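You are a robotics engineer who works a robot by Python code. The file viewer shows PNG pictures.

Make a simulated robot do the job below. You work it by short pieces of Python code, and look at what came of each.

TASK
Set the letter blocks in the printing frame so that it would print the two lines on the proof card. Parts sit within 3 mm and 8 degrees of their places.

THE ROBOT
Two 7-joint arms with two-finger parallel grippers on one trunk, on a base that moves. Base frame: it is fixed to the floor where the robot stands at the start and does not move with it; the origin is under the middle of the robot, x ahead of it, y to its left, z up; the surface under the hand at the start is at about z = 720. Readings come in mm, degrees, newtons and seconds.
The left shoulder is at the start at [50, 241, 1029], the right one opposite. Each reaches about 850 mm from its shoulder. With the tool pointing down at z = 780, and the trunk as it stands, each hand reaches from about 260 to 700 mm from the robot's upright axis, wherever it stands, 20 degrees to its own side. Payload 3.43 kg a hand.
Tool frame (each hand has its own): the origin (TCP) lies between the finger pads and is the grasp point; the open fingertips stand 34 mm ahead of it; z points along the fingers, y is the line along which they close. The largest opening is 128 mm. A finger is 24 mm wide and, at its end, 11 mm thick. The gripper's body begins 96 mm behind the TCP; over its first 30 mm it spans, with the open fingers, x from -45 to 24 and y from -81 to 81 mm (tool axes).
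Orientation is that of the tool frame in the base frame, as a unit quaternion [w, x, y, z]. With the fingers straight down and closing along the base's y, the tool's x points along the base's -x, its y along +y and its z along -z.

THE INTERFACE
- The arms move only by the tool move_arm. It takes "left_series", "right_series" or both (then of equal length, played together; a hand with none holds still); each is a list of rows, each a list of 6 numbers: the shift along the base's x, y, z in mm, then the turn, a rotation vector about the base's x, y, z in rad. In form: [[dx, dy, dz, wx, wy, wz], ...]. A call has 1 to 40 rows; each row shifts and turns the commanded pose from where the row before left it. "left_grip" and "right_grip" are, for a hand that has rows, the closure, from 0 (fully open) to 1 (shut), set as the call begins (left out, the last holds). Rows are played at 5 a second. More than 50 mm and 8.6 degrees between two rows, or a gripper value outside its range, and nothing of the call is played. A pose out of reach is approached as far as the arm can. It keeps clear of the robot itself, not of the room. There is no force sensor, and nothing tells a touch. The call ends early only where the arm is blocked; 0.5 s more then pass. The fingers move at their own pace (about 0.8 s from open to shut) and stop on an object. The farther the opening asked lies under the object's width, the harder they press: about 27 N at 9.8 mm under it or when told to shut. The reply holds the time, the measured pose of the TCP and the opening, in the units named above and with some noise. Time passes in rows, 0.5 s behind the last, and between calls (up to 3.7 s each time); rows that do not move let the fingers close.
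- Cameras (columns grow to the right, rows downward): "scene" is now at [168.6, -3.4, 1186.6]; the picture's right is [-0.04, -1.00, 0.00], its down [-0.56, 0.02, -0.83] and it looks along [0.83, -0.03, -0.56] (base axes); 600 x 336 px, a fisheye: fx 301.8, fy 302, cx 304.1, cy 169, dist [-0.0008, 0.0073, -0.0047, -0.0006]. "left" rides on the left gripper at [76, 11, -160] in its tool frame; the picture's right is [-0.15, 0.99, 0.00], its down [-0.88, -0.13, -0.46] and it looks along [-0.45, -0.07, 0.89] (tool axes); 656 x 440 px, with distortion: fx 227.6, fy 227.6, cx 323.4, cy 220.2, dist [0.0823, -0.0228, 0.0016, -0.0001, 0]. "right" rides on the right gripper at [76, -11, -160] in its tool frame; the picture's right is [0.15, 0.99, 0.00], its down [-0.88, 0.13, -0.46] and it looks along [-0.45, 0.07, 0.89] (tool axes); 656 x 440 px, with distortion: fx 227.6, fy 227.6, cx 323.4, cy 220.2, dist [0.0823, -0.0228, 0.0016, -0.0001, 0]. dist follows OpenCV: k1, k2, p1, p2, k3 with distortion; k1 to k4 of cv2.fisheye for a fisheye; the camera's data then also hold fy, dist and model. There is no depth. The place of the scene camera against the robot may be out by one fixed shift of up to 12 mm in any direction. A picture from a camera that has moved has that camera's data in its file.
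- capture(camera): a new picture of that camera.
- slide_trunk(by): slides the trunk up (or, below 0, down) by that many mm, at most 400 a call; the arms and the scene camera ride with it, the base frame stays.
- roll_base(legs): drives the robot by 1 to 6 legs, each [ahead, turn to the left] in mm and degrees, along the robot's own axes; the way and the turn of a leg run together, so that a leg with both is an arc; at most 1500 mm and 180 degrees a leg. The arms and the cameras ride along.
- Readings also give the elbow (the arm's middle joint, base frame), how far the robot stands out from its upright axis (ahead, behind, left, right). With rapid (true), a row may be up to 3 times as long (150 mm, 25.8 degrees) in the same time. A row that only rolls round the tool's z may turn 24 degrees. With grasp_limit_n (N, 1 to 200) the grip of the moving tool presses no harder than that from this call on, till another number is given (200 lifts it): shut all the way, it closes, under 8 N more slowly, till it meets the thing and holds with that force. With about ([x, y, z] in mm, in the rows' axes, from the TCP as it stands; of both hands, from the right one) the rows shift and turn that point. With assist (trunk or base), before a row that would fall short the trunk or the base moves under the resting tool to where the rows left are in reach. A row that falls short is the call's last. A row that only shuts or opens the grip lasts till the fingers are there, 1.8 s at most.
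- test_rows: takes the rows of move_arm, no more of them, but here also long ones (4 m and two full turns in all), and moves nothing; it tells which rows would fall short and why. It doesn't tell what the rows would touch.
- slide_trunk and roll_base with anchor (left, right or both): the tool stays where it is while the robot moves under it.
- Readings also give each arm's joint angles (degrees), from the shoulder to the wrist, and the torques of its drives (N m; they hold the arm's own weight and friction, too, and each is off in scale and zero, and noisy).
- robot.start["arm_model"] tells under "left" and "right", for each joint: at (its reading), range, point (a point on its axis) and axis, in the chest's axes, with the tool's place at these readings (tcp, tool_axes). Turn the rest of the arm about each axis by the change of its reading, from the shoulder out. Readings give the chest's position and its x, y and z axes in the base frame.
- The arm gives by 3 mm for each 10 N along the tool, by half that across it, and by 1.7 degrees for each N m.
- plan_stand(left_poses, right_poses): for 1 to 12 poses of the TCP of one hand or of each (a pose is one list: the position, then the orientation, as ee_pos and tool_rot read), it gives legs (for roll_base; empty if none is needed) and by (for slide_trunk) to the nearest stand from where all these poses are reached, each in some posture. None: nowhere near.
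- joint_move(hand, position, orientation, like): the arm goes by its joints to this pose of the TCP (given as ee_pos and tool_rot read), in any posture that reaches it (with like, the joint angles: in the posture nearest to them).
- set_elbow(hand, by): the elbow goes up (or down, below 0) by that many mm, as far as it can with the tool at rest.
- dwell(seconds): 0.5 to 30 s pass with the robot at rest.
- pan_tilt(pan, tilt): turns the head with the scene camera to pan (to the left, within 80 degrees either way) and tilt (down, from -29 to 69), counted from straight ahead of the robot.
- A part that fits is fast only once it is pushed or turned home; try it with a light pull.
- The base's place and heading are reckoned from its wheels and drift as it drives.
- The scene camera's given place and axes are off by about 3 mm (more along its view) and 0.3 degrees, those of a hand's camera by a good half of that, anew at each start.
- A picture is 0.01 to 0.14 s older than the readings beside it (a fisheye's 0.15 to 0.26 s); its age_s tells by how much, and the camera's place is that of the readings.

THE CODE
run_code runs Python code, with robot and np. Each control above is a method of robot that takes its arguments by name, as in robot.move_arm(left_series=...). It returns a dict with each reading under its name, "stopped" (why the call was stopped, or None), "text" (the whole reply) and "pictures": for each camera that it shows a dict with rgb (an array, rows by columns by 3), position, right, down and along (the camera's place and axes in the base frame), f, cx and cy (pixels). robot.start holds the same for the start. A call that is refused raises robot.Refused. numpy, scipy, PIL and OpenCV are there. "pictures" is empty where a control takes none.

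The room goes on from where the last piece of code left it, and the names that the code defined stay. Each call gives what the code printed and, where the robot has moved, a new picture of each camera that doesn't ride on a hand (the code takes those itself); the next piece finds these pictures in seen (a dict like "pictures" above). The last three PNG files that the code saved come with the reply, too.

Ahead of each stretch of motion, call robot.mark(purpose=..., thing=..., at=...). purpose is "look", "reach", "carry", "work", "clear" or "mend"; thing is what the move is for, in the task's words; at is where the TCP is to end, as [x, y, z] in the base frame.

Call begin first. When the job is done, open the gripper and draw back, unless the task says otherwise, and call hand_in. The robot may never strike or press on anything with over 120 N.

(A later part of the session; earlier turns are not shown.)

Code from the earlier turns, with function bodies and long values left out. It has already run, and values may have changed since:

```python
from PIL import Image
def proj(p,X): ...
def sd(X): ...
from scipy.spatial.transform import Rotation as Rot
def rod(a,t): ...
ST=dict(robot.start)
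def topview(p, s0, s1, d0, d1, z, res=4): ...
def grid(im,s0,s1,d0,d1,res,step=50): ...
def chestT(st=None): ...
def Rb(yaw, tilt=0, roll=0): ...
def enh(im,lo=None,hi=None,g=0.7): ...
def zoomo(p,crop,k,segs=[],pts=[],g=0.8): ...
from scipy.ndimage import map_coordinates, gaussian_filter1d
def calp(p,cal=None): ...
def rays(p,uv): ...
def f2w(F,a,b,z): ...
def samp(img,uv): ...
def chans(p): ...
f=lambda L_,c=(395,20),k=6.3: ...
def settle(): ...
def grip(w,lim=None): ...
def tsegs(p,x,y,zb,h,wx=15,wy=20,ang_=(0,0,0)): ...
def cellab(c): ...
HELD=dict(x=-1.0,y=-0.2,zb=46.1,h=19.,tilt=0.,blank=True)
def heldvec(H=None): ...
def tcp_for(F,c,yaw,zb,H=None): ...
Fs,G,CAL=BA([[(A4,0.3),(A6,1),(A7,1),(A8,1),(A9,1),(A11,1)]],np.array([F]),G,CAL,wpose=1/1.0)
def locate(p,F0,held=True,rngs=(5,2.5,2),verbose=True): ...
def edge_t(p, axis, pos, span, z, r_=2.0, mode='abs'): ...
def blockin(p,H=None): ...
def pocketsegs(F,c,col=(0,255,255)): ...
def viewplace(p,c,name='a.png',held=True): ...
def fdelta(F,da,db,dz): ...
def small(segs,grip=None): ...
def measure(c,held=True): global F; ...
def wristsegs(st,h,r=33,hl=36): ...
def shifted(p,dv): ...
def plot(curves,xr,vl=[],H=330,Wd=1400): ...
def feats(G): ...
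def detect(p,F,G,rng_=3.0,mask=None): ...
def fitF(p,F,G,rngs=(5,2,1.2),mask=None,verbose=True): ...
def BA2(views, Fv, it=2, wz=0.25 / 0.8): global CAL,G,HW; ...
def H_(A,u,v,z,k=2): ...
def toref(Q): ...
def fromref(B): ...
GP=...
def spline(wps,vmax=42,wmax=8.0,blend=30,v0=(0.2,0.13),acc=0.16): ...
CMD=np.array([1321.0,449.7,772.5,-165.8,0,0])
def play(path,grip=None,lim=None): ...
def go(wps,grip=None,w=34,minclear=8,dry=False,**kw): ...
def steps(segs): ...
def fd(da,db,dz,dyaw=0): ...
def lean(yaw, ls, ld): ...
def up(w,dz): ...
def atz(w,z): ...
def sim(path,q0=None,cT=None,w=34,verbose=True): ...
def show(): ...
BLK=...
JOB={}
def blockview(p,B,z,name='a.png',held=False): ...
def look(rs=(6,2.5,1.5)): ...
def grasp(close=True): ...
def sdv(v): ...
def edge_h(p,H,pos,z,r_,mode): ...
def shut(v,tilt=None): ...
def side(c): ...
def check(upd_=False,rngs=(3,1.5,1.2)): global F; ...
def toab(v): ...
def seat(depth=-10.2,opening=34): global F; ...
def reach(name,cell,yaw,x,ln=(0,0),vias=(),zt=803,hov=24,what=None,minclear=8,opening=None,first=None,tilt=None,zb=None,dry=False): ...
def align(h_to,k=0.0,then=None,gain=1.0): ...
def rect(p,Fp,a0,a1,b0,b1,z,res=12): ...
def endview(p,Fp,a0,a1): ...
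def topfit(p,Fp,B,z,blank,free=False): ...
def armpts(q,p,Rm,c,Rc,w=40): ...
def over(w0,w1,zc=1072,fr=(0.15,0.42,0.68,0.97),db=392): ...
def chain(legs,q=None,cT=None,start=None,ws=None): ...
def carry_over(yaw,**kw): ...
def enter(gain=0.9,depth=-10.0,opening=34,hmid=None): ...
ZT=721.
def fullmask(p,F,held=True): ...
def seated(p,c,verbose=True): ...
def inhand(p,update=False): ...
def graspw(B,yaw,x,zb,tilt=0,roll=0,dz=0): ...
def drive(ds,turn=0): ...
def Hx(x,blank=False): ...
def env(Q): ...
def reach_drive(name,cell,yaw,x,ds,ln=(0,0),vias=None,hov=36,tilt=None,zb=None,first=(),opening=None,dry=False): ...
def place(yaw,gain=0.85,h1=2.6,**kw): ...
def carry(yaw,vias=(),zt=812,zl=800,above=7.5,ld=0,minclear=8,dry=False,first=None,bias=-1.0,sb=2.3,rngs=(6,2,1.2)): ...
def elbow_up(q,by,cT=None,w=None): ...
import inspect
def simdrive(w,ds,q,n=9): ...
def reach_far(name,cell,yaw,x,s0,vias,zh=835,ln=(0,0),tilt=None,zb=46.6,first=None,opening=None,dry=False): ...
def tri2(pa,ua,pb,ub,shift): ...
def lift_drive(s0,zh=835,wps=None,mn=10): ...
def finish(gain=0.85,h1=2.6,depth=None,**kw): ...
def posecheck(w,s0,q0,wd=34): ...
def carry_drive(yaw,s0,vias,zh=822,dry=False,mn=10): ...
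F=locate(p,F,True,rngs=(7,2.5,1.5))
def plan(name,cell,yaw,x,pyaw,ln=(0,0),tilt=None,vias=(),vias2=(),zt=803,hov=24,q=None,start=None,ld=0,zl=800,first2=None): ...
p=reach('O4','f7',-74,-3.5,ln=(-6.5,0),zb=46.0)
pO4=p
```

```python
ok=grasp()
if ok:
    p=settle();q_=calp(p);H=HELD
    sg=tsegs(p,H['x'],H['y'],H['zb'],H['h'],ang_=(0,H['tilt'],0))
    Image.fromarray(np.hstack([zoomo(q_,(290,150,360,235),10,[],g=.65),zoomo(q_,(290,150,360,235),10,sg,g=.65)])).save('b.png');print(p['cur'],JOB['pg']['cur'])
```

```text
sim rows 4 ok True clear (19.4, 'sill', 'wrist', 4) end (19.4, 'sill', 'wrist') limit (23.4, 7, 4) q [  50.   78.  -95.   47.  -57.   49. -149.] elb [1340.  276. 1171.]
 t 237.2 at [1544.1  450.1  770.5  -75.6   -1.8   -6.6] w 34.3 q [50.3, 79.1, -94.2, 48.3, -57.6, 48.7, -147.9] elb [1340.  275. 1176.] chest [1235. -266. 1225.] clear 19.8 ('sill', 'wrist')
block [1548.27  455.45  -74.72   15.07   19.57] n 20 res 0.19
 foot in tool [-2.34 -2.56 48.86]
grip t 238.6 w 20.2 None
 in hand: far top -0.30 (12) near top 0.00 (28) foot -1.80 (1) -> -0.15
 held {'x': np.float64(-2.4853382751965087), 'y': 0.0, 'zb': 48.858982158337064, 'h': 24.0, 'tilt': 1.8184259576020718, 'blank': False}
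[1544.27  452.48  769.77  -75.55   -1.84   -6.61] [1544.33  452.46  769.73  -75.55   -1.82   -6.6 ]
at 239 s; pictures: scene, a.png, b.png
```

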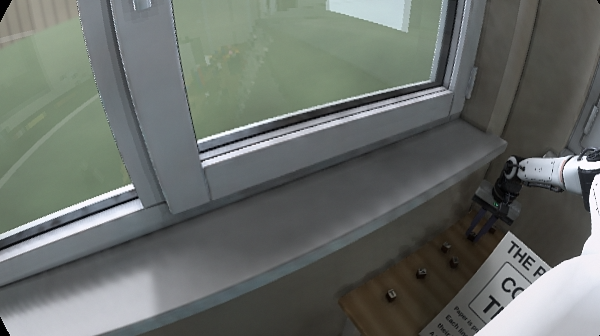

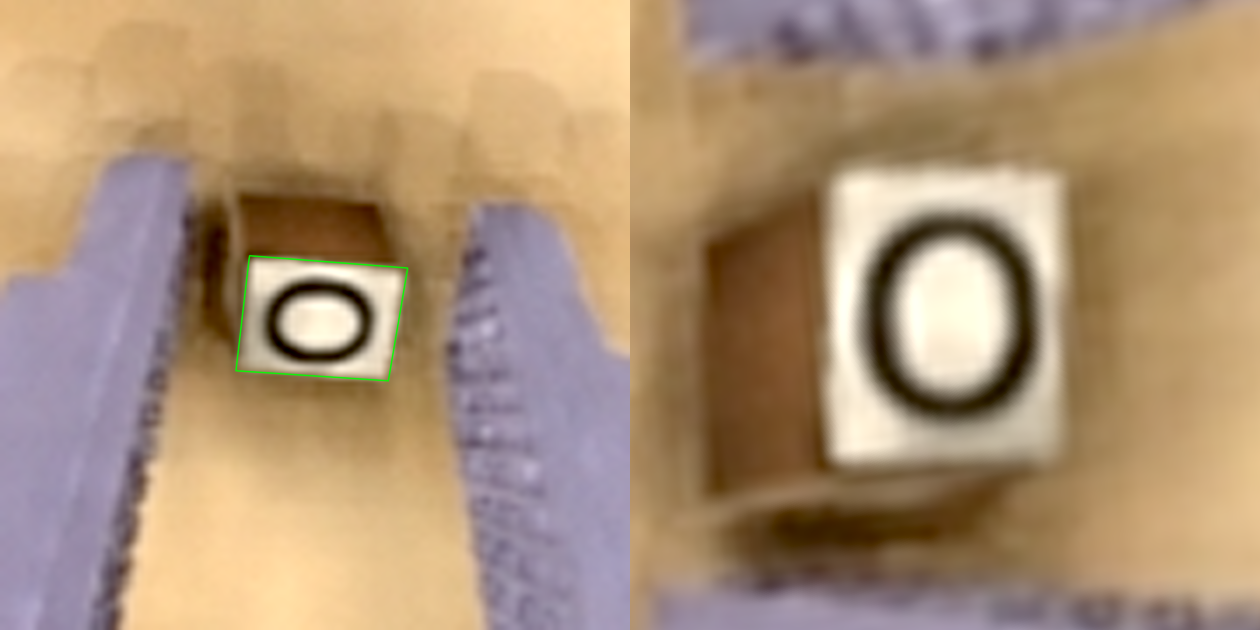

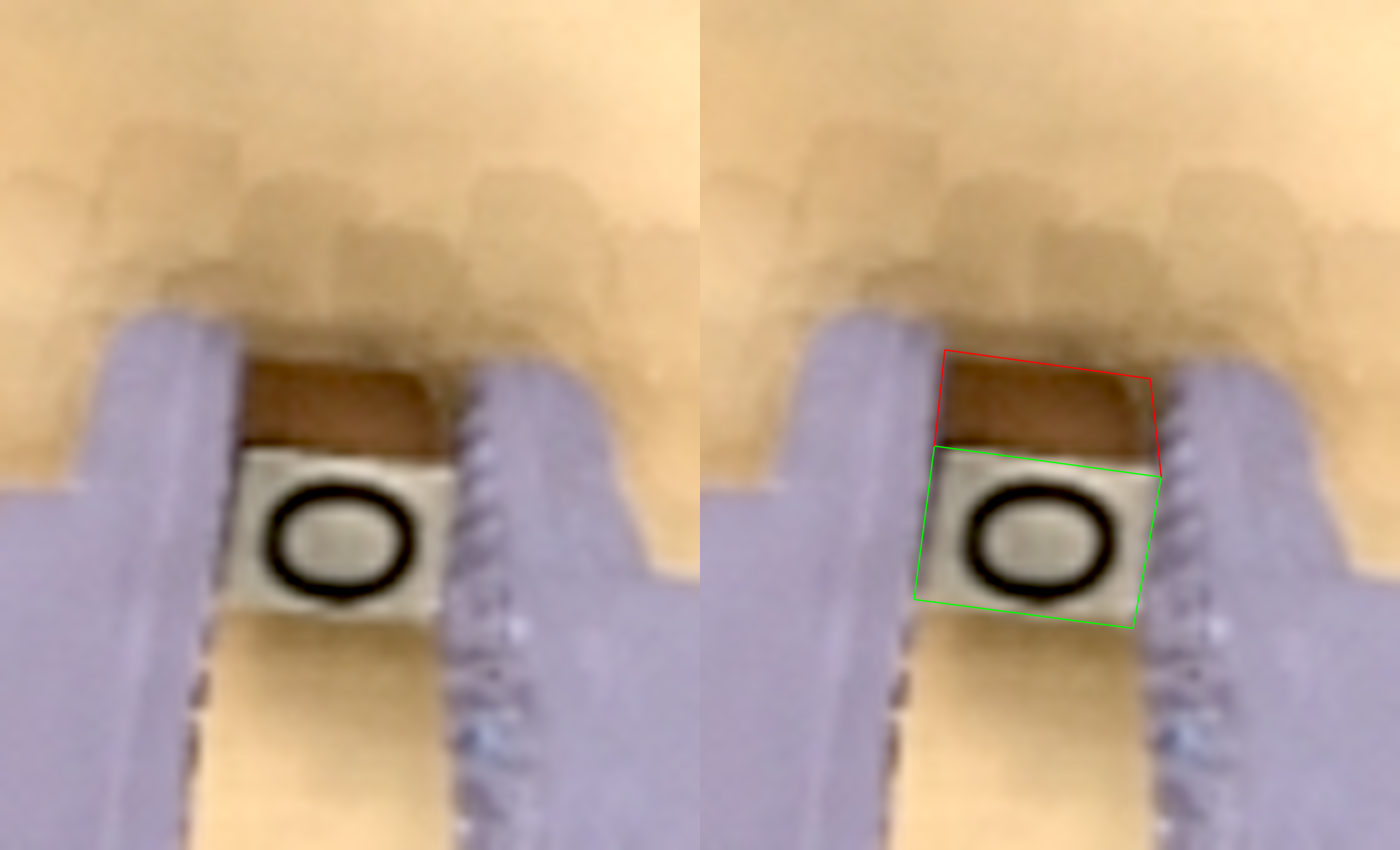

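```python
def Rheld(H): return rod(np.array([1.,0,0]),np.radians(H.get('roll',0)))@rod(np.array([0,1.,0]),np.radians(H['tilt']))@rod(np.array([0,0,1.]),np.radians(H.get('yw',0)))
def edge_h(p,H,pos,z,r_,mode,ys=(-7,7)):
    q=calp(dict(p,tool=(np.zeros(3),np.eye(3))));ch=chans(p);tt=np.arange(-r_-1,r_+1.01,0.1)
    T_,L_=np.meshgrid(pos+tt,np.linspace(*ys,21));X=np.stack([T_,L_,np.full_like(T_,z)],-1).reshape(-1,3)
    X=heldvec(H)+X@Rheld(H).T
    uv=proj(q,X);pr=np.array([samp(c,uv).reshape(T_.shape).mean(0) for c in ch['rgb']])
    g=gaussian_filter1d(pr,2,order=1,mode='nearest',axis=1)
    sc={'abs':np.sqrt((g**2).sum(0)),'b+':g[2],'b-':-g[2],'r-':-g[0],'r+':g[0],'rb-':g[2]-g[0]}[mode]
    j=10+sc[10:-10].argmax();return tt[j],sc[j]*10
def hsegs(p,H): return tsegs(p,H['x'],H['y'],H['zb'],H['h'],ang_=np.degrees(Rot.from_matrix(Rheld(H)).as_rotvec()))
def viewplace(p,c,name='a.png',held=True):
    q=calp(dict(p,tool=p['tool2']));H=HELD
    sg=pocketsegs(p['F'],c)+(hsegs(dict(p,tool=p['tool2']),H) if held else [])
    Image.fromarray(np.hstack([zoomo(q,(290,150,360,235),10,[],g=.65),zoomo(q,(290,150,360,235),10,sg,g=.65)])).save(name)
def viewhand(p,name='b.png',H=None):
    q=calp(p);Image.fromarray(np.hstack([zoomo(q,(290,150,360,235),10,[],g=.65),zoomo(q,(290,150,360,235),10,hsegs(p,H or HELD),g=.65)])).save(name)
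def setroll(r,H=None):
    H=H if H is not None else HELD;H['roll']=r;H['y']=-(H['zb']-(34+H['zb']-H['h'])/2)*np.sin(np.radians(r))
def slopes(p,H=None):
    H=H or HELD;o=[]
    for pos,z,m in [(7.5,-H['h'],'b-'),(-7.5,-H['h'],'b+'),(7.5,0,'r-')]:
        a,sa=edge_h(p,H,pos,z,1.8,m,(-8,-2));b,sb_=edge_h(p,H,pos,z,1.8,m,(2,8));o.append((round(np.degrees((b-a)/10),1),round(min(sa,sb_))))
    print(' slopes near,far,foot',[(float(a),b) for a,b in o])
src=inspect.getsource(carry).replace("rl=lean(yaw,0,ld)[1];","rl=lean(yaw,0,ld)[1]-HELD.get('roll',0);");exec(src)
setroll(6.6);print(HELD);slopes(p);viewhand(p)
p=carry(-166,above=6,sb=1.8,bias=0);slopes(p)
```

```text
{'x': np.float64(-2.4853382751965087), 'y': np.float64(-2.233170340166203), 'zb': 48.858982158337064, 'h': 24.0, 'tilt': 1.8184259576020718, 'blank': False, 'roll': 6.6}
 slopes near,far,foot [(-1.1, 24), (-0.6, 12), (0.0, 1)]
 sim rows 17 ok True clear (19.4, 'sill', 'wrist', 0) end (44.9, 'card', 'hand') limit (23.4, 7, 0) q [  42.  108. -101.   96.  -87.   31.  -27.] elb [1225.  276. 1279.]
 t 242.4 at [1370.3  384.8  797.6 -165.8   -2.    -7. ] w 20.2 q [45.9, 108.6, -103.3, 96.6, -89.4, 32.3, -25.1] elb [1218.  279. 1279.] chest [1234. -266. 1225.] clear 41.0 ('card', 'hand')
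frame [1323.55  423.47   14.16] dz,tilts [-0.76  0.02  0.02] (3dof [1323.48  423.81   14.16] ) n [10 15] res 0.05
 in hand: far top -1.50 (13) near top -0.30 (11) foot -0.20 (11) -> -0.82
 ERR a,b,h,yaw [-0.13 -1.61  8.71  0.2 ] cmd-read [ 0.26  0.85 -3.43 -0.15] tq [-0.02, 7.52, 3.92, -1.75, -0.19, -0.07, 0.0]
 slopes near,far,foot [(-1.1, 10), (0.0, 7), (0.0, 10)]
at 242 s; pictures: scene, b.png, a.png
```

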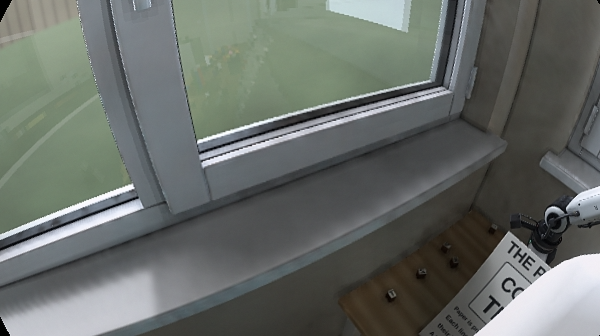

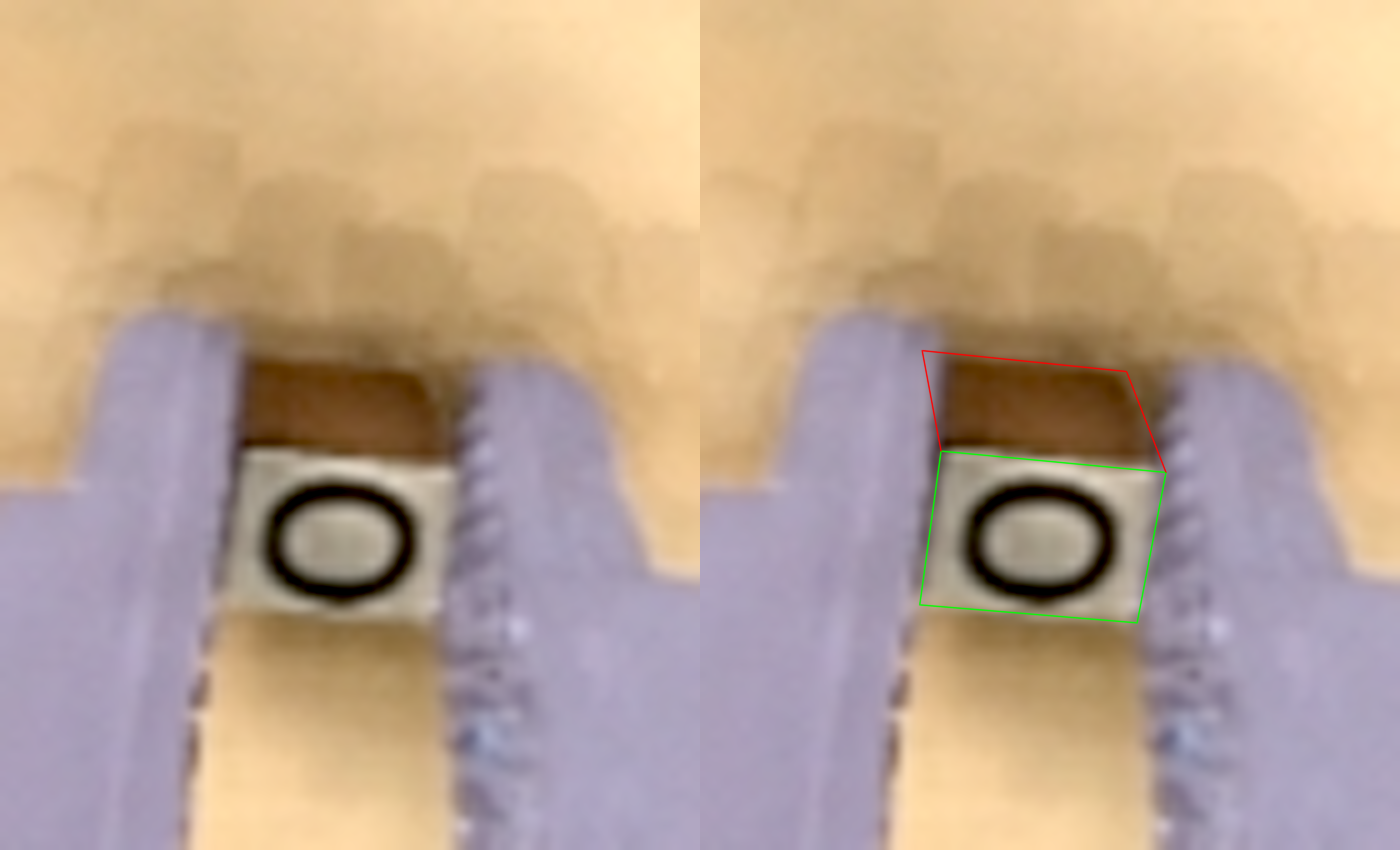

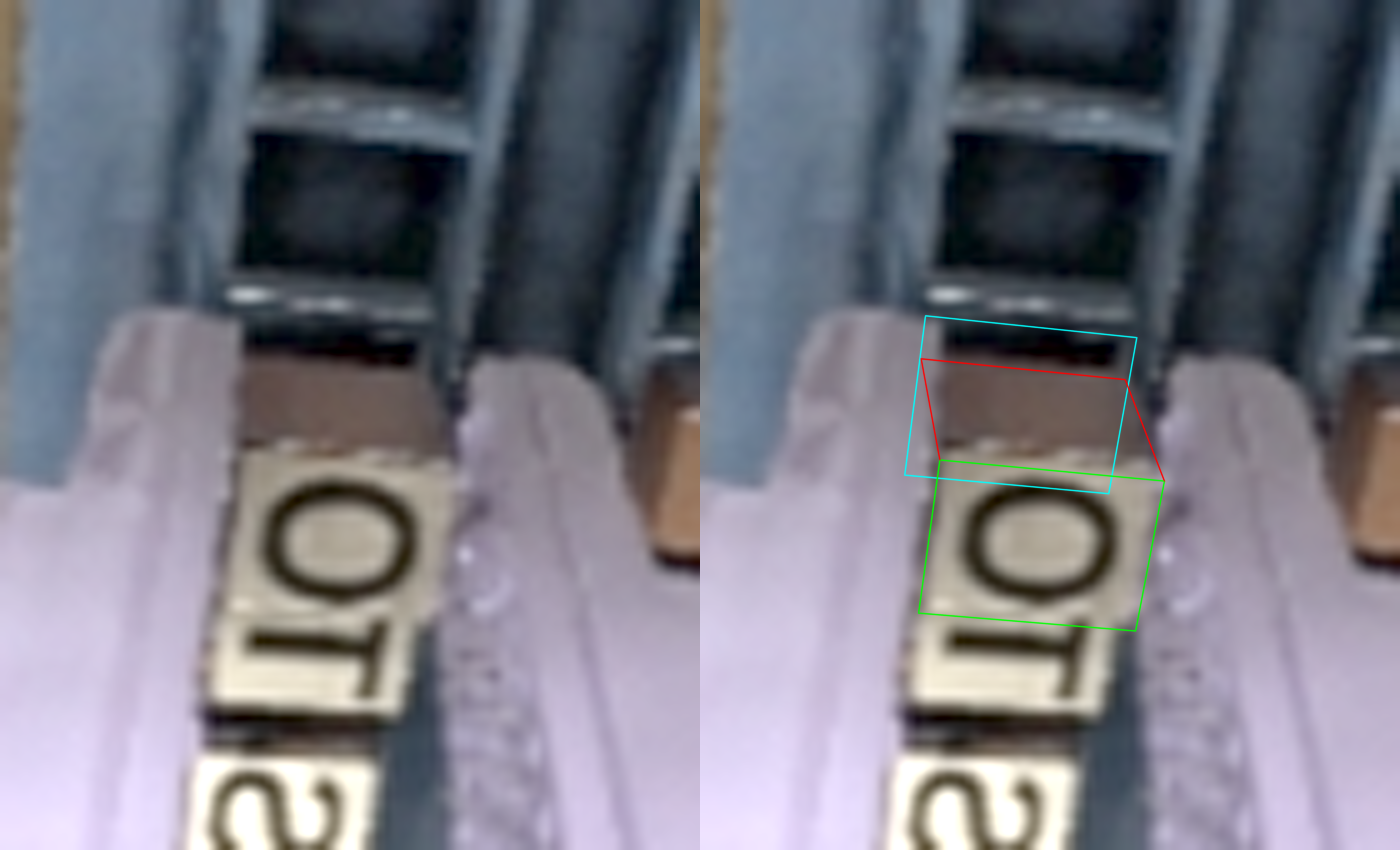

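```python
def inhand(p,update=False):
    H=HELD;bl=H['blank']
    xf,s1=edge_h(p,H,-7.5,-H['h'],1.5,'abs' if bl else 'b+');xn,s2=edge_h(p,H,7.5,-H['h'],2,'abs' if bl else 'b-');xb,s3=edge_h(p,H,7.5,0,1.8,'r-')
    c_=[]
    if s1>=10 and abs(xf)<1.45: c_.append(xf+0.2)
    if s2>=10: c_.append(xn-0.2)
    dx=np.mean(c_) if c_ and np.ptp(c_)<0.9 else 0.
    if s3>=10 and abs(xb-0.15-dx)<1.2 and update: dx=0.5*dx+0.5*(xb-0.15)
    print(' in hand: far top %.2f (%.0f) near top %.2f (%.0f) foot %.2f (%.0f) -> %.2f'%(xf,s1,xn,s2,xb,s3,dx))
    if update: H['x']+=dx
    return dx
HELD['x']=-2.6;p=check();p=finish()
```

```text
in hand: far top -1.50 (16) near top -0.20 (11) foot -0.10 (12) -> -0.40
 ERR a,b,h,yaw [ 0.56 -1.59  8.65  0.21] cmd-read [ 0.26  0.85 -3.43 -0.15] tq [-0.02, 7.52, 3.92, -1.75, -0.19, -0.07, 0.0]
 in hand: far top 0.00 (7) near top -0.20 (11) foot -0.10 (11) -> -0.40
 ERR a,b,h,yaw [-0.72  0.55  4.95  0.15] cmd-read [-0.26  0.35 -2.41 -0.15] tq [0.17, 7.31, 4.19, -1.86, -0.17, -0.05, -0.01]
 in hand: far top -0.10 (26) near top -0.30 (11) foot -1.30 (9) -> -0.20
 ERR a,b,h,yaw [ 0.05 -0.64 -5.56  0.19] cmd-read [ 1.51 -0.09 -1.34 -0.28] tq [0.28, 7.52, 3.6, -1.71, 0.01, -0.04, -0.07]
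 in hand: far top -0.10 (26) near top -0.30 (11) foot -1.30 (9) -> -0.20
 in hand: far top 0.00 (27) near top -0.30 (10) foot 1.80 (11) -> 0.20
 ERR a,b,h,yaw [-1.   -0.06 -7.93  0.15] cmd-read [ 1.11 -0.23 -2.56 -0.03] tq [0.56, 7.4, 3.76, -2.16, -0.08, -0.07, -0.06]
grip t 245.7 w 33.8 None
 seated f7 [-0.87  0.01] turn 0.6
at 246 s; pictures: scene, a.png
```

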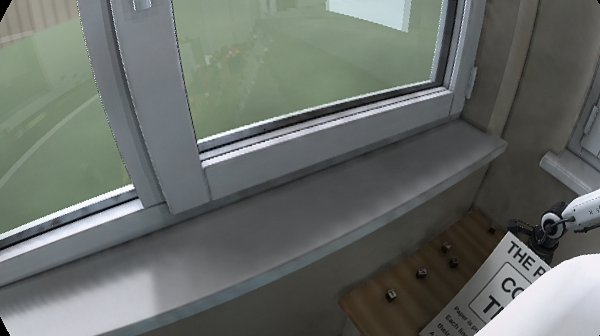

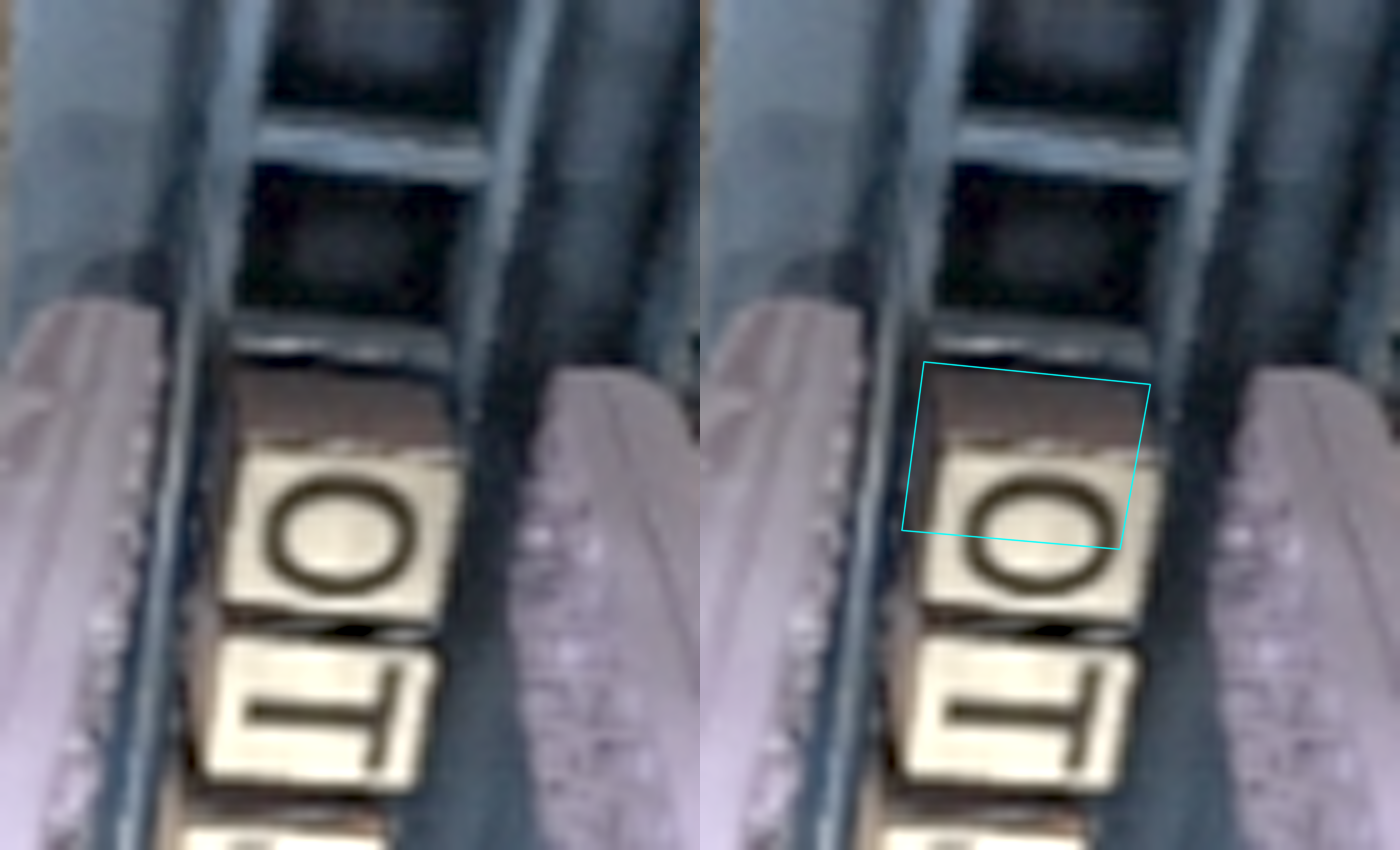

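```python
q_=calp(dict(p,tool=(np.zeros(3),np.eye(3))))
for uv in [(272,502),(1023,588),(163,595),(1127,690)]:
    r_=rays(q_,np.array([uv])/2.-.25)[0];o=q_['position']
    print(uv,[(o+r_*(z-o[2])/r_[2]).round(1) for z in (-96,-105)],(o+r_*(24-o[0])/r_[0]).round(1))
def plan(name,cell,yaw,x,pyaw,ln=(0,0),tilt=None,vias=(),vias2=(),zt=803,hov=24,q=None,start=None,ld=0,zl=800,first2=None,first=None):
    start=CMD.copy() if start is None else start
    B=fromref(BLK[name]);yaw=B[2]+180*round((yaw-B[2])/180);tl,rl=tilt or lean(yaw,*ln);g=graspw(B,yaw,x,46.6,tl,rl)
    hv=g.copy();hv[:3]+=sdv(-Rb(*g[3:])[:,2])*hov
    py=F[2]+180*round((pyaw-F[2])/180);a,b=cellab(cell);Xc=sd(f2w(F,a,b,0));tg=graspw(Xc,py,x,46.6,tl,rl,dz=G[0]+7-ZT)
    print(name,cell,'g',g.round(1),'tg',tg.round(1))
    return chain([([atz(start,zt)] if first is None else list(first))+list(vias)+([atz(hv,zt)] if zt>hv[2]+3 else [])+[hv],[g],([atz(g,zl)] if first2 is None else list(first2))+list(vias2)+[atz(tg,812),tg],[up(tg,-16)]],q=q,start=start,ws=[34,34,20,20])
for ls in (-9,-10,-11): plan('P','f8',-84,-3.5,-166,ln=(ls,0))
Image.fromarray(grid(enh(topview(pO4,1500,1700,250,600,721,3).astype(np.float32)),1500,1700,250,600,3,20)).save('c.png')
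```

```text
(272, 502) [array([ 21.4, -66.7, -96. ]), array([  28.7,  -59.2, -105. ])] [ 24.  -64.  -99.2]
(1023, 588) [array([ 21.4,  66.4, -96. ]), array([  28.7,   55.8, -105. ])] [ 24.   62.7 -99.2]
(163, 595) [array([ -2.1, -89.1, -96. ]), array([   8.5,  -78.6, -105. ])] [  24.   -62.9 -118.3]
(1127, 690) [array([ -1.3, 100. , -96. ]), array([   9.1,   84.7, -105. ])] [  24.    62.9 -117.8]
P f8 g [1569.4  350.1  767.2  -83.2   -1.1   -8.9] tg [1388.   382.3  793.  -165.9   -1.1   -8.9]
 sim rows 15 ok True clear (11.9, 'wall', 'hand', 14) end (11.9, 'wall', 'hand') limit (38.3, 2, 2) q [  53.   89.  -92.   81.  -81.   43. -110.] elb [1300.  286. 1208.]
 sim rows 3 ok True clear (8.2, 'wall', 'hand', 3) end (8.2, 'wall', 'hand') limit (53.9, 3, 3) q [  51.   85.  -93.   77.  -79.   40. -111.] elb [1314.  284. 1195.]
 sim rows 16 ok True clear (8.2, 'wall', 'hand', 0) end (36.4, 'card', 'hand') limit (37.7, 2, 14) q [  46.  107. -103.   98.  -96.   32.  -18.] elb [1223.  277. 1271.]
 sim rows 2 ok True clear (32.7, 'card', 'wrist', 2) end (32.7, 'card', 'wrist') limit (40.0, 2, 0) q [  46.  104. -105.   96.  -97.   30.  -16.] elb [1233.  280. 1262.]
P f8 g [1568.9  350.1  767.1  -83.2   -1.2   -9.9] tg [1387.9  381.8  792.9 -165.9   -1.2   -9.9]
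 sim rows 15 ok True clear (14.7, 'wall', 'hand', 14) end (14.7, 'wall', 'hand') limit (38.3, 2, 2) q [  53.   89.  -92.   81.  -81.   41. -110.] elb [1297.  286. 1210.]
 sim rows 3 ok True clear (10.5, 'wall', 'hand', 3) end (10.5, 'wall', 'hand') limit (53.5, 3, 3) q [  51.   86.  -93.   77.  -79.   39. -111.] elb [1311.  284. 1197.]
 sim rows 16 ok True clear (10.5, 'wall', 'hand', 0) end (33.2, 'card', 'hand') limit (37.5, 2, 14) q [  47.  107. -103.   99. -100.   32.  -14.] elb [1222.  277. 1271.]
 sim rows 2 ok True clear (28.0, 'card', 'wrist', 2) end (28.0, 'card', 'wrist') limit (39.8, 2, 0) q [  46.  105. -105.   97. -101.   29.  -13.] elb [1232.  280. 1262.]
P f8 g [1568.4  350.1  767.   -83.2   -1.3  -10.9] tg [1387.8  381.3  792.8 -165.9   -1.3  -10.9]
 sim rows 15 ok True clear (15.5, 'card', 'hand', 7) end (17.5, 'wall', 'hand') limit (38.3, 2, 2) q [  53.   90.  -93.   82.  -80.   40. -110.] elb [1294.  286. 1211.]
 sim rows 3 ok True clear (12.9, 'wall', 'hand', 3) end (12.9, 'wall', 'hand') limit (53.1, 3, 3) q [  51.   86.  -94.   78.  -78.   37. -112.] elb [1309.  284. 1198.]
 sim rows 16 ok True clear (12.2, 'card', 'hand', 9) end (30.2, 'card', 'hand') limit (37.4, 2, 14) q [  47.  107. -104.  100. -103.   32.  -11.] elb [1221.  277. 1272.]
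 sim rows 2 ok True clear (23.5, 'card', 'wrist', 2) end (23.5, 'card', 'wrist') limit (39.7, 2, 0) q [  47.  105. -105.   97. -104.   29.   -9.] elb [1231.  280. 1262.]
at 246 s; pictures: c.png
```

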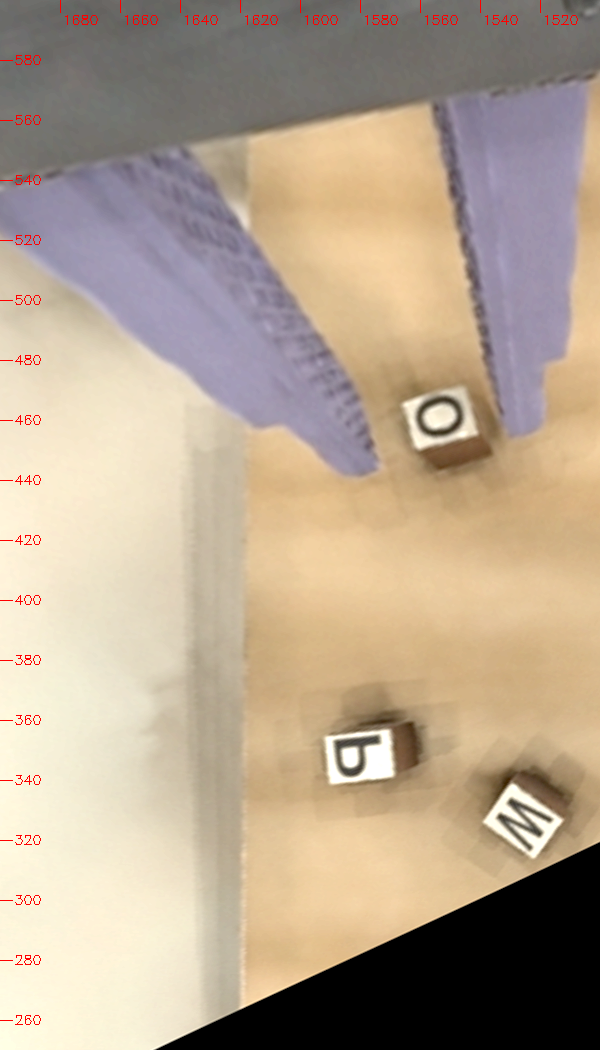

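```python
print(np.unique(GP[:,1].round()),np.unique(GP[:,2].round()),np.unique(GP[:,0].round()))
GP0=GP.copy();GP[:,1]=np.where(abs(GP[:,1])>66,np.sign(GP[:,1])*66,GP[:,1])
def V(s,d,z,yaw,ls=0,ld=0): return [s,d,z,yaw,*lean(yaw,ls,ld)]
for s1,s2,l2 in [(1500,1540,-8),(1520,1550,-8),(1530,1548,-8),(1530,1555,-10)]:
    vs=[V(s1,372,805,-108,-4),V(s2,250,805,-100,l2)]
    q,w=plan('T4','b9',-101,-3.5,-166,ln=(-8.5,0),vias=vs,vias2=[atz(v,808) for v in vs[::-1]])
```

```text
[-72. -68. -48. -45. -30. -24. -23. -22. -15. -11.   0.   8.  10.  22.  23.  24.  45.  48.  68.  72.] [-208. -195. -194. -180. -172. -160. -150. -143. -139. -126. -117. -111.  -96.] [-46. -30. -24. -11.   0.   9.  24.  28.  30.  55.  60.  80. 100.]
T4 b9 g [1554.5  120.4  767.4 -100.6    1.6   -8.4] tg [1397.4  425.4  793.2 -165.9    1.6   -8.4]
 sim rows 18 ok True clear (4.3, 'card', 'hand', 13) end (20.3, 'sill', 'wrist') limit (23.3, 4, 17) q [  52.   83.  -93.  120. -124.   53.  -31.] elb [1323.  282. 1189.]
 sim rows 3 ok True clear (17.0, 'sill', 'wrist', 3) end (17.0, 'sill', 'wrist') limit (24.1, 4, 0) q [  51.   80.  -94.  116. -126.   50.  -30.] elb [1334.  278. 1177.]
 sim rows 18 ok True clear (5.0, 'card', 'hand', 5) end (69.5, 'sill', 'hand') limit (24.7, 4, 2) q [  47.  104. -103.   86.  -77.   30.  -38.] elb [1233.  280. 1261.]
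 sim rows 2 ok True clear (69.5, 'sill', 'hand', 0) end (79.8, 'sill', 'hand') limit (41.6, 3, 2) q [  47.  102. -105.   84.  -76.   28.  -38.] elb [1242.  283. 1252.]
T4 b9 g [1554.5  120.4  767.4 -100.6    1.6   -8.4] tg [1397.4  425.4  793.2 -165.9    1.6   -8.4]
 sim rows 18 ok True clear (12.3, 'card', 'hand', 13) end (20.3, 'sill', 'wrist') limit (23.3, 4, 17) q [  52.   83.  -93.  120. -124.   53.  -31.] elb [1323.  282. 1189.]
 sim rows 3 ok True clear (17.0, 'sill', 'wrist', 3) end (17.0, 'sill', 'wrist') limit (24.1, 4, 0) q [  51.   80.  -94.  116. -126.   50.  -30.] elb [1334.  278. 1177.]
 sim rows 18 ok True clear (13.0, 'card', 'hand', 5) end (69.5, 'sill', 'hand') limit (24.8, 4, 2) q [  47.  104. -103.   86.  -78.   30.  -38.] elb [1233.  280. 1261.]
 sim rows 2 ok True clear (69.5, 'sill', 'hand', 0) end (79.8, 'sill', 'hand') limit (41.6, 3, 2) q [  47.  102. -105.   84.  -76.   28.  -38.] elb [1242.  283. 1252.]
T4 b9 g [1554.5  120.4  767.4 -100.6    1.6   -8.4] tg [1397.4  425.4  793.2 -165.9    1.6   -8.4]
 sim rows 18 ok True clear (11.5, 'card', 'hand', 13) end (20.3, 'sill', 'wrist') limit (23.3, 4, 17) q [  52.   83.  -93.  120. -124.   53.  -31.] elb [1323.  282. 1189.]
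 sim rows 3 ok True clear (17.0, 'sill', 'wrist', 3) end (17.0, 'sill', 'wrist') limit (24.1, 4, 0) q [  51.   80.  -94.  116. -126.   50.  -30.] elb [1334.  278. 1177.]
 sim rows 18 ok True clear (12.3, 'card', 'hand', 5) end (69.5, 'sill', 'hand') limit (24.8, 4, 2) q [  47.  104. -103.   86.  -78.   30.  -38.] elb [1233.  280. 1261.]
 sim rows 2 ok True clear (69.5, 'sill', 'hand', 0) end (79.8, 'sill', 'hand') limit (41.6, 3, 2) q [  47.  102. -105.   84.  -76.   28.  -38.] elb [1242.  283. 1252.]
T4 b9 g [1554.5  120.4  767.4 -100.6    1.6   -8.4] tg [1397.4  425.4  793.2 -165.9    1.6   -8.4]
 sim rows 18 ok True clear (12.7, 'card', 'hand', 13) end (20.3, 'sill', 'wrist') limit (23.3, 4, 17) q [  52.   83.  -93.  120. -124.   53.  -31.] elb [1323.  282. 1189.]
 sim rows 3 ok True clear (17.0, 'sill', 'wrist', 3) end (17.0, 'sill', 'wrist') limit (24.1, 4, 0) q [  51.   80.  -94.  116. -126.   50.  -30.] elb [1334.  278. 1177.]
 sim rows 18 ok True clear (13.5, 'card', 'hand', 5) end (69.5, 'sill', 'hand') limit (24.8, 4, 2) q [  47.  104. -103.   86.  -77.   30.  -38.] elb [1233.  280. 1261.]
 sim rows 2 ok True clear (69.5, 'sill', 'hand', 0) end (79.8, 'sill', 'hand') limit (41.6, 3, 2) q [  47.  102. -105.   84.  -76.   28.  -38.] elb [1242.  283. 1252.]
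at 246 s; pictures: none, as the robot has not moved
```

```python
import itertools
s0=sd(chestT()[0])[0];qq=np.array([52,86,-93,100,-100,48,-60.])
for d_ in (340,300,260,220,180):
    res=[]
    for s_,yw,ls in itertools.product((1520,1530,1540,1550,1560,1570),(-90,-100,-110),(0,-4,-8,-12)):
        w=np.array(V(s_,d_,803,yw,ls));q,ok,cl,mm,el=posecheck(w,s0,qq);res.append((cl[0],s_,yw,ls,cl[1:]))
    res.sort(reverse=True);print(d_,res[:4],[r for r in res if r[3]==-8][:2])
```

```text
340 [(33.1, 1520, -100, -4, ('sill', 'hand')), (32.9, 1520, -110, -8, ('sill', 'hand')), (32.7, 1520, -110, -4, ('sill', 'hand')), (32.0, 1520, -90, -4, ('card', 'hand'))] [(32.9, 1520, -110, -8, ('sill', 'hand')), (30.4, 1520, -100, -8, ('card', 'hand'))]
300 [(26.8, 1560, -90, -12, ('sill', 'flange')), (26.0, 1560, -100, -12, ('sill', 'hand')), (24.6, 1550, -100, -8, ('sill', 'flange')), (24.0, 1550, -90, -8, ('sill', 'flange'))] [(24.6, 1550, -100, -8, ('sill', 'flange')), (24.0, 1550, -90, -8, ('sill', 'flange'))]
260 [(19.6, 1560, -100, -12, ('card', 'hand')), (18.4, 1550, -100, -8, ('card', 'hand')), (18.4, 1540, -90, -4, ('card', 'hand')), (18.1, 1540, -100, -4, ('card', 'hand'))] [(18.4, 1550, -100, -8, ('card', 'hand')), (17.8, 1550, -90, -8, ('card', 'hand'))]
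220 [(18.4, 1540, -90, -4, ('card', 'hand')), (17.9, 1570, -90, -12, ('sill', 'flange')), (17.8, 1570, -100, -12, ('wall', 'hand')), (17.8, 1550, -90, -8, ('card', 'hand'))] [(17.8, 1550, -90, -8, ('card', 'hand')), (14.5, 1550, -110, -8, ('card', 'hand'))]
180 [(26.0, 1560, -100, -12, ('sill', 'hand')), (25.8, 1560, -90, -12, ('card', 'hand')), (25.0, 1550, -110, -12, ('card', 'hand')), (23.3, 1540, -110, -8, ('card', 'hand'))] [(23.3, 1540, -110, -8, ('card', 'hand')), (21.5, 1550, -90, -8, ('sill', 'wrist'))]
at 246 s; pictures: none, as the robot has not moved
```

```python
for v1 in [(1540,365,-100),(1552,350,-98),(1555,340,-96)]:
    vsT=[V(v1[0],v1[1],803,v1[2],-8),V(1553,200,803,-94,-8.5)]
    q,w=plan('T4','b9',-101,-3.5,-166,ln=(-8.5,0),vias=vsT,vias2=[atz(v,806) for v in vsT[::-1]])
```

```text
T4 b9 g [1554.5  120.4  767.4 -100.6    1.6   -8.4] tg [1397.4  425.4  793.2 -165.9    1.6   -8.4]
 sim rows 18 ok True clear (14.2, 'card', 'hand', 13) end (20.3, 'sill', 'wrist') limit (23.3, 4, 17) q [  52.   83.  -93.  120. -124.   53.  -31.] elb [1323.  282. 1189.]
 sim rows 3 ok True clear (17.0, 'sill', 'wrist', 3) end (17.0, 'sill', 'wrist') limit (24.1, 4, 0) q [  50.   80.  -94.  116. -126.   50.  -30.] elb [1334.  278. 1177.]
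 sim rows 19 ok True clear (15.0, 'card', 'hand', 5) end (69.5, 'sill', 'hand') limit (24.8, 4, 2) q [  47.  104. -103.   86.  -77.   30.  -38.] elb [1233.  281. 1261.]
 sim rows 2 ok True clear (69.5, 'sill', 'hand', 0) end (79.8, 'sill', 'hand') limit (41.8, 3, 2) q [  47.  102. -105.   84.  -76.   28.  -38.] elb [1242.  283. 1252.]
T4 b9 g [1554.5  120.4  767.4 -100.6    1.6   -8.4] tg [1397.4  425.4  793.2 -165.9    1.6   -8.4]
 sim rows 18 ok True clear (16.9, 'card', 'hand', 13) end (20.3, 'sill', 'wrist') limit (23.3, 4, 17) q [  52.   83.  -92.  120. -124.   53.  -31.] elb [1323.  282. 1189.]
 sim rows 3 ok True clear (17.0, 'sill', 'wrist', 3) end (17.0, 'sill', 'wrist') limit (24.1, 4, 0) q [  50.   80.  -93.  116. -126.   50.  -30.] elb [1334.  278. 1177.]
 sim rows 19 ok True clear (16.7, 'sill', 'wrist', 1) end (69.5, 'sill', 'hand') limit (24.8, 4, 2) q [  47.  104. -103.   86.  -77.   30.  -38.] elb [1233.  281. 1261.]
 sim rows 2 ok True clear (69.5, 'sill', 'hand', 0) end (79.8, 'sill', 'hand') limit (41.8, 3, 2) q [  47.  102. -105.   84.  -76.   28.  -38.] elb [1242.  283. 1252.]
T4 b9 g [1554.5  120.4  767.4 -100.6    1.6   -8.4] tg [1397.4  425.4  793.2 -165.9    1.6   -8.4]
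 sim rows 18 ok True clear (17.9, 'card', 'hand', 13) end (20.3, 'sill', 'wrist') limit (23.3, 4, 17) q [  51.   83.  -92.  120. -124.   53.  -31.] elb [1323.  282. 1189.]
 sim rows 3 ok True clear (17.0, 'sill', 'wrist', 3) end (17.0, 'sill', 'wrist') limit (24.1, 4, 0) q [  49.   80.  -93.  116. -126.   50.  -30.] elb [1334.  278. 1176.]
 sim rows 19 ok True clear (16.7, 'sill', 'wrist', 1) end (69.5, 'sill', 'hand') limit (24.8, 4, 2) q [  47.  104. -103.   86.  -77.   30.  -38.] elb [1233.  281. 1261.]
 sim rows 2 ok True clear (69.5, 'sill', 'hand', 0) end (79.8, 'sill', 'hand') limit (41.8, 3, 2) q [  47.  102. -105.   84.  -76.   28.  -38.] elb [1242.  283. 1252.]
at 246 s; pictures: none, as the robot has not moved
```

```python
vsT=[V(1555,340,803,-96,-8),V(1553,200,803,-94,-8.5)]
p=reach('T4','b9',-101,-3.5,ln=(-8.5,0),vias=vsT,zb=45.6)
Image.fromarray(enh(p['f32'])).resize((1312,880),Image.BICUBIC).save('b.png');pT4=p
```

```text
sim rows 18 ok True clear (17.8, 'card', 'hand', 13) end (20.2, 'sill', 'wrist') limit (23.5, 4, 17) q [  51.   83.  -92.  120. -124.   53.  -31.] elb [1323.  282. 1188.]
 t 249.8 at [1552.1  117.8  793.1 -100.7    1.2   -8.8] w 33.8 q [47.1, 82.9, -87.4, 120.3, -125.7, 53.4, -30.4] elb [1320.  280. 1186.] chest [1235. -267. 1226.] clear 20.4 ('sill', 'wrist')
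block [1555.44  122.97 -103.45   14.99   19.87] n 20 res 0.16
 block vs hand [-1.99  4.3 ] yaw -2.6 cmd-read [-0.5   0.22 -2.32  0.24]
at 250 s; pictures: scene, a.png, b.png
```

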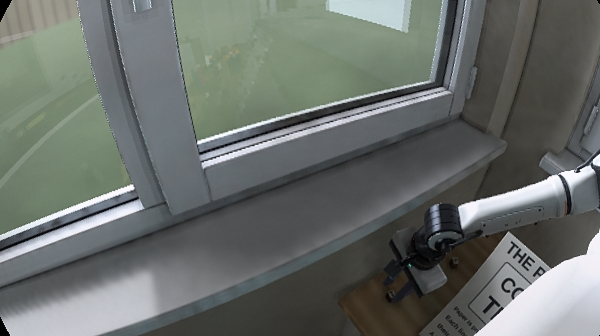

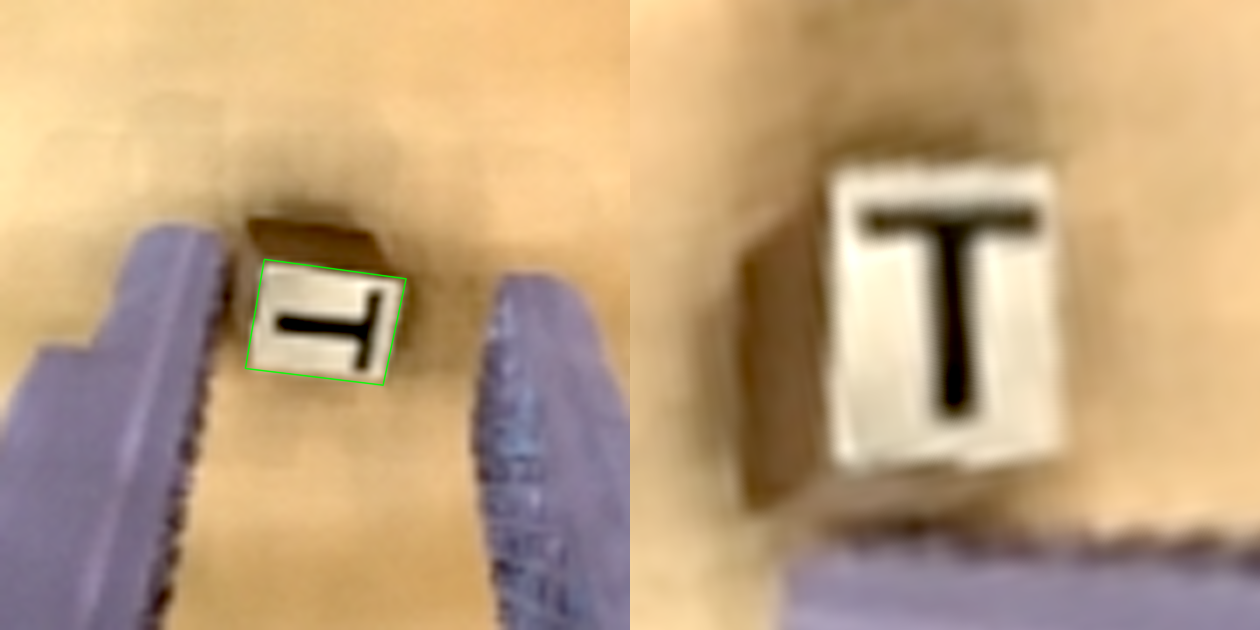

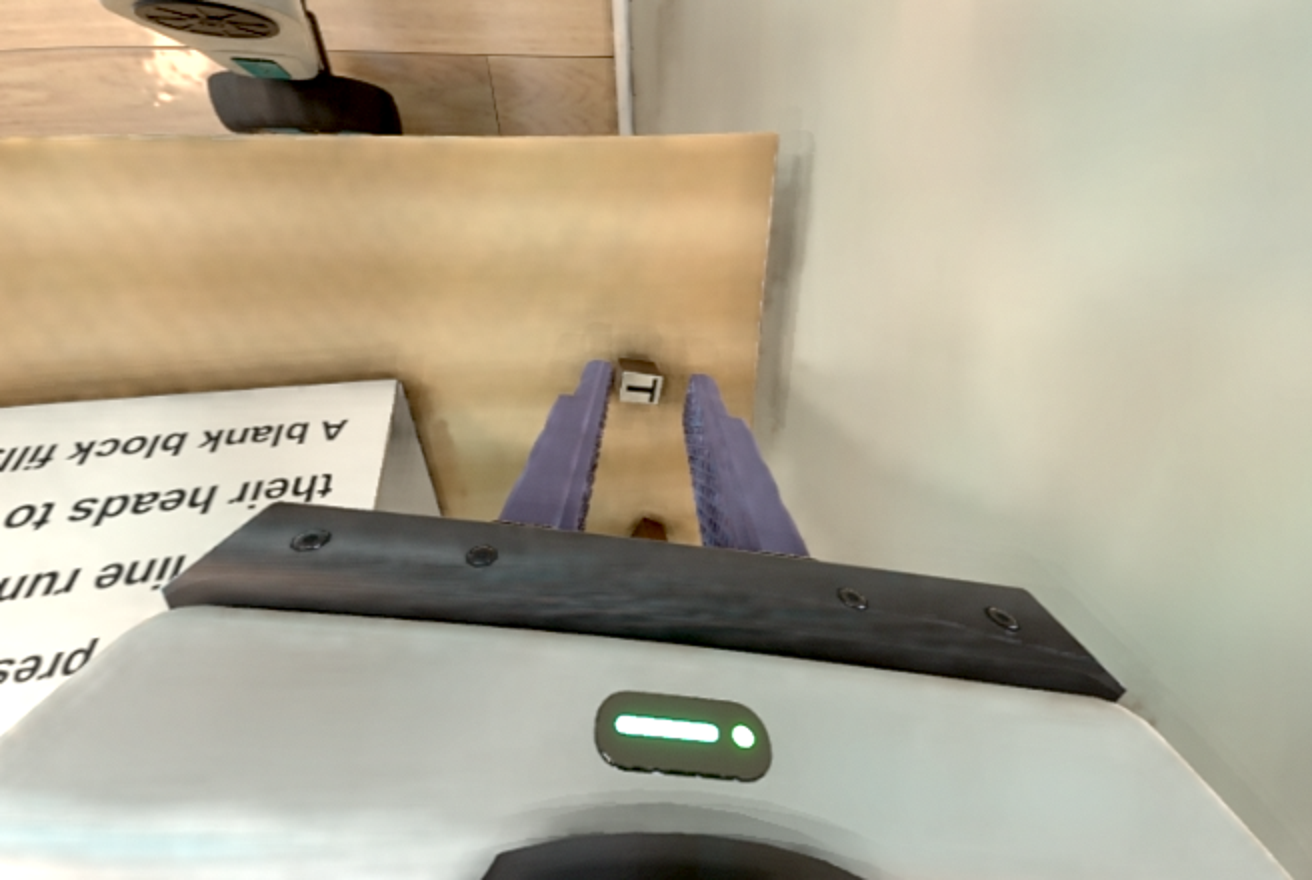

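```python
def shut(v,tilt=None):
    J=JOB;tl,rl=J['pg']['cur'][4:6];grip(0,12);HELD.clear();HELD.update(x=float(v[0]),y=0.,zb=float(v[2]),h=J['h'],tilt=-float(tl),blank=J['blank'])
    assert 18<ST['right_gripper_width']<21.5
    if abs(rl)>2: setroll(-float(rl))
    p=settle();J['ph']=p;inhand(p,True);slopes(p);viewhand(p);print(' held',HELD)
ok=grasp()
```

```text
sim rows 4 ok True clear (19.5, 'sill', 'wrist', 2) end (19.7, 'sill', 'wrist') limit (24.5, 4, 0) q [  45.   80.  -89.  116. -127.   50.  -27.] elb [1331.  277. 1176.]
 t 251.0 at [1553.1  116.3  767.7 -103.8    1.7   -8.3] w 33.8 q [44.8, 79.6, -88.2, 116.4, -127.8, 51.2, -26.6] elb [1333.  278. 1176.] chest [1235. -267. 1226.] clear 18.4 ('sill', 'wrist')
block [1555.16  123.32 -101.86   15.01   19.59] n 20 res 0.14
 foot in tool [-4.85 -3.39 45.52]
grip t 252.3 w 20.3 None
 in hand: far top -1.00 (3) near top -0.20 (28) foot -1.30 (2) -> -0.40
 slopes near,far,foot [(-1.1, 24), (-4.0, 3), (-1.1, 1)]
 held {'x': np.float64(-5.247913216873533), 'y': np.float64(-2.5953501934865195), 'zb': 45.515790407917876, 'h': 24.0, 'tilt': -1.7452763739381563, 'blank': False, 'roll': 8.403989080525543}
at 252 s; pictures: scene, a.png, b.png
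```

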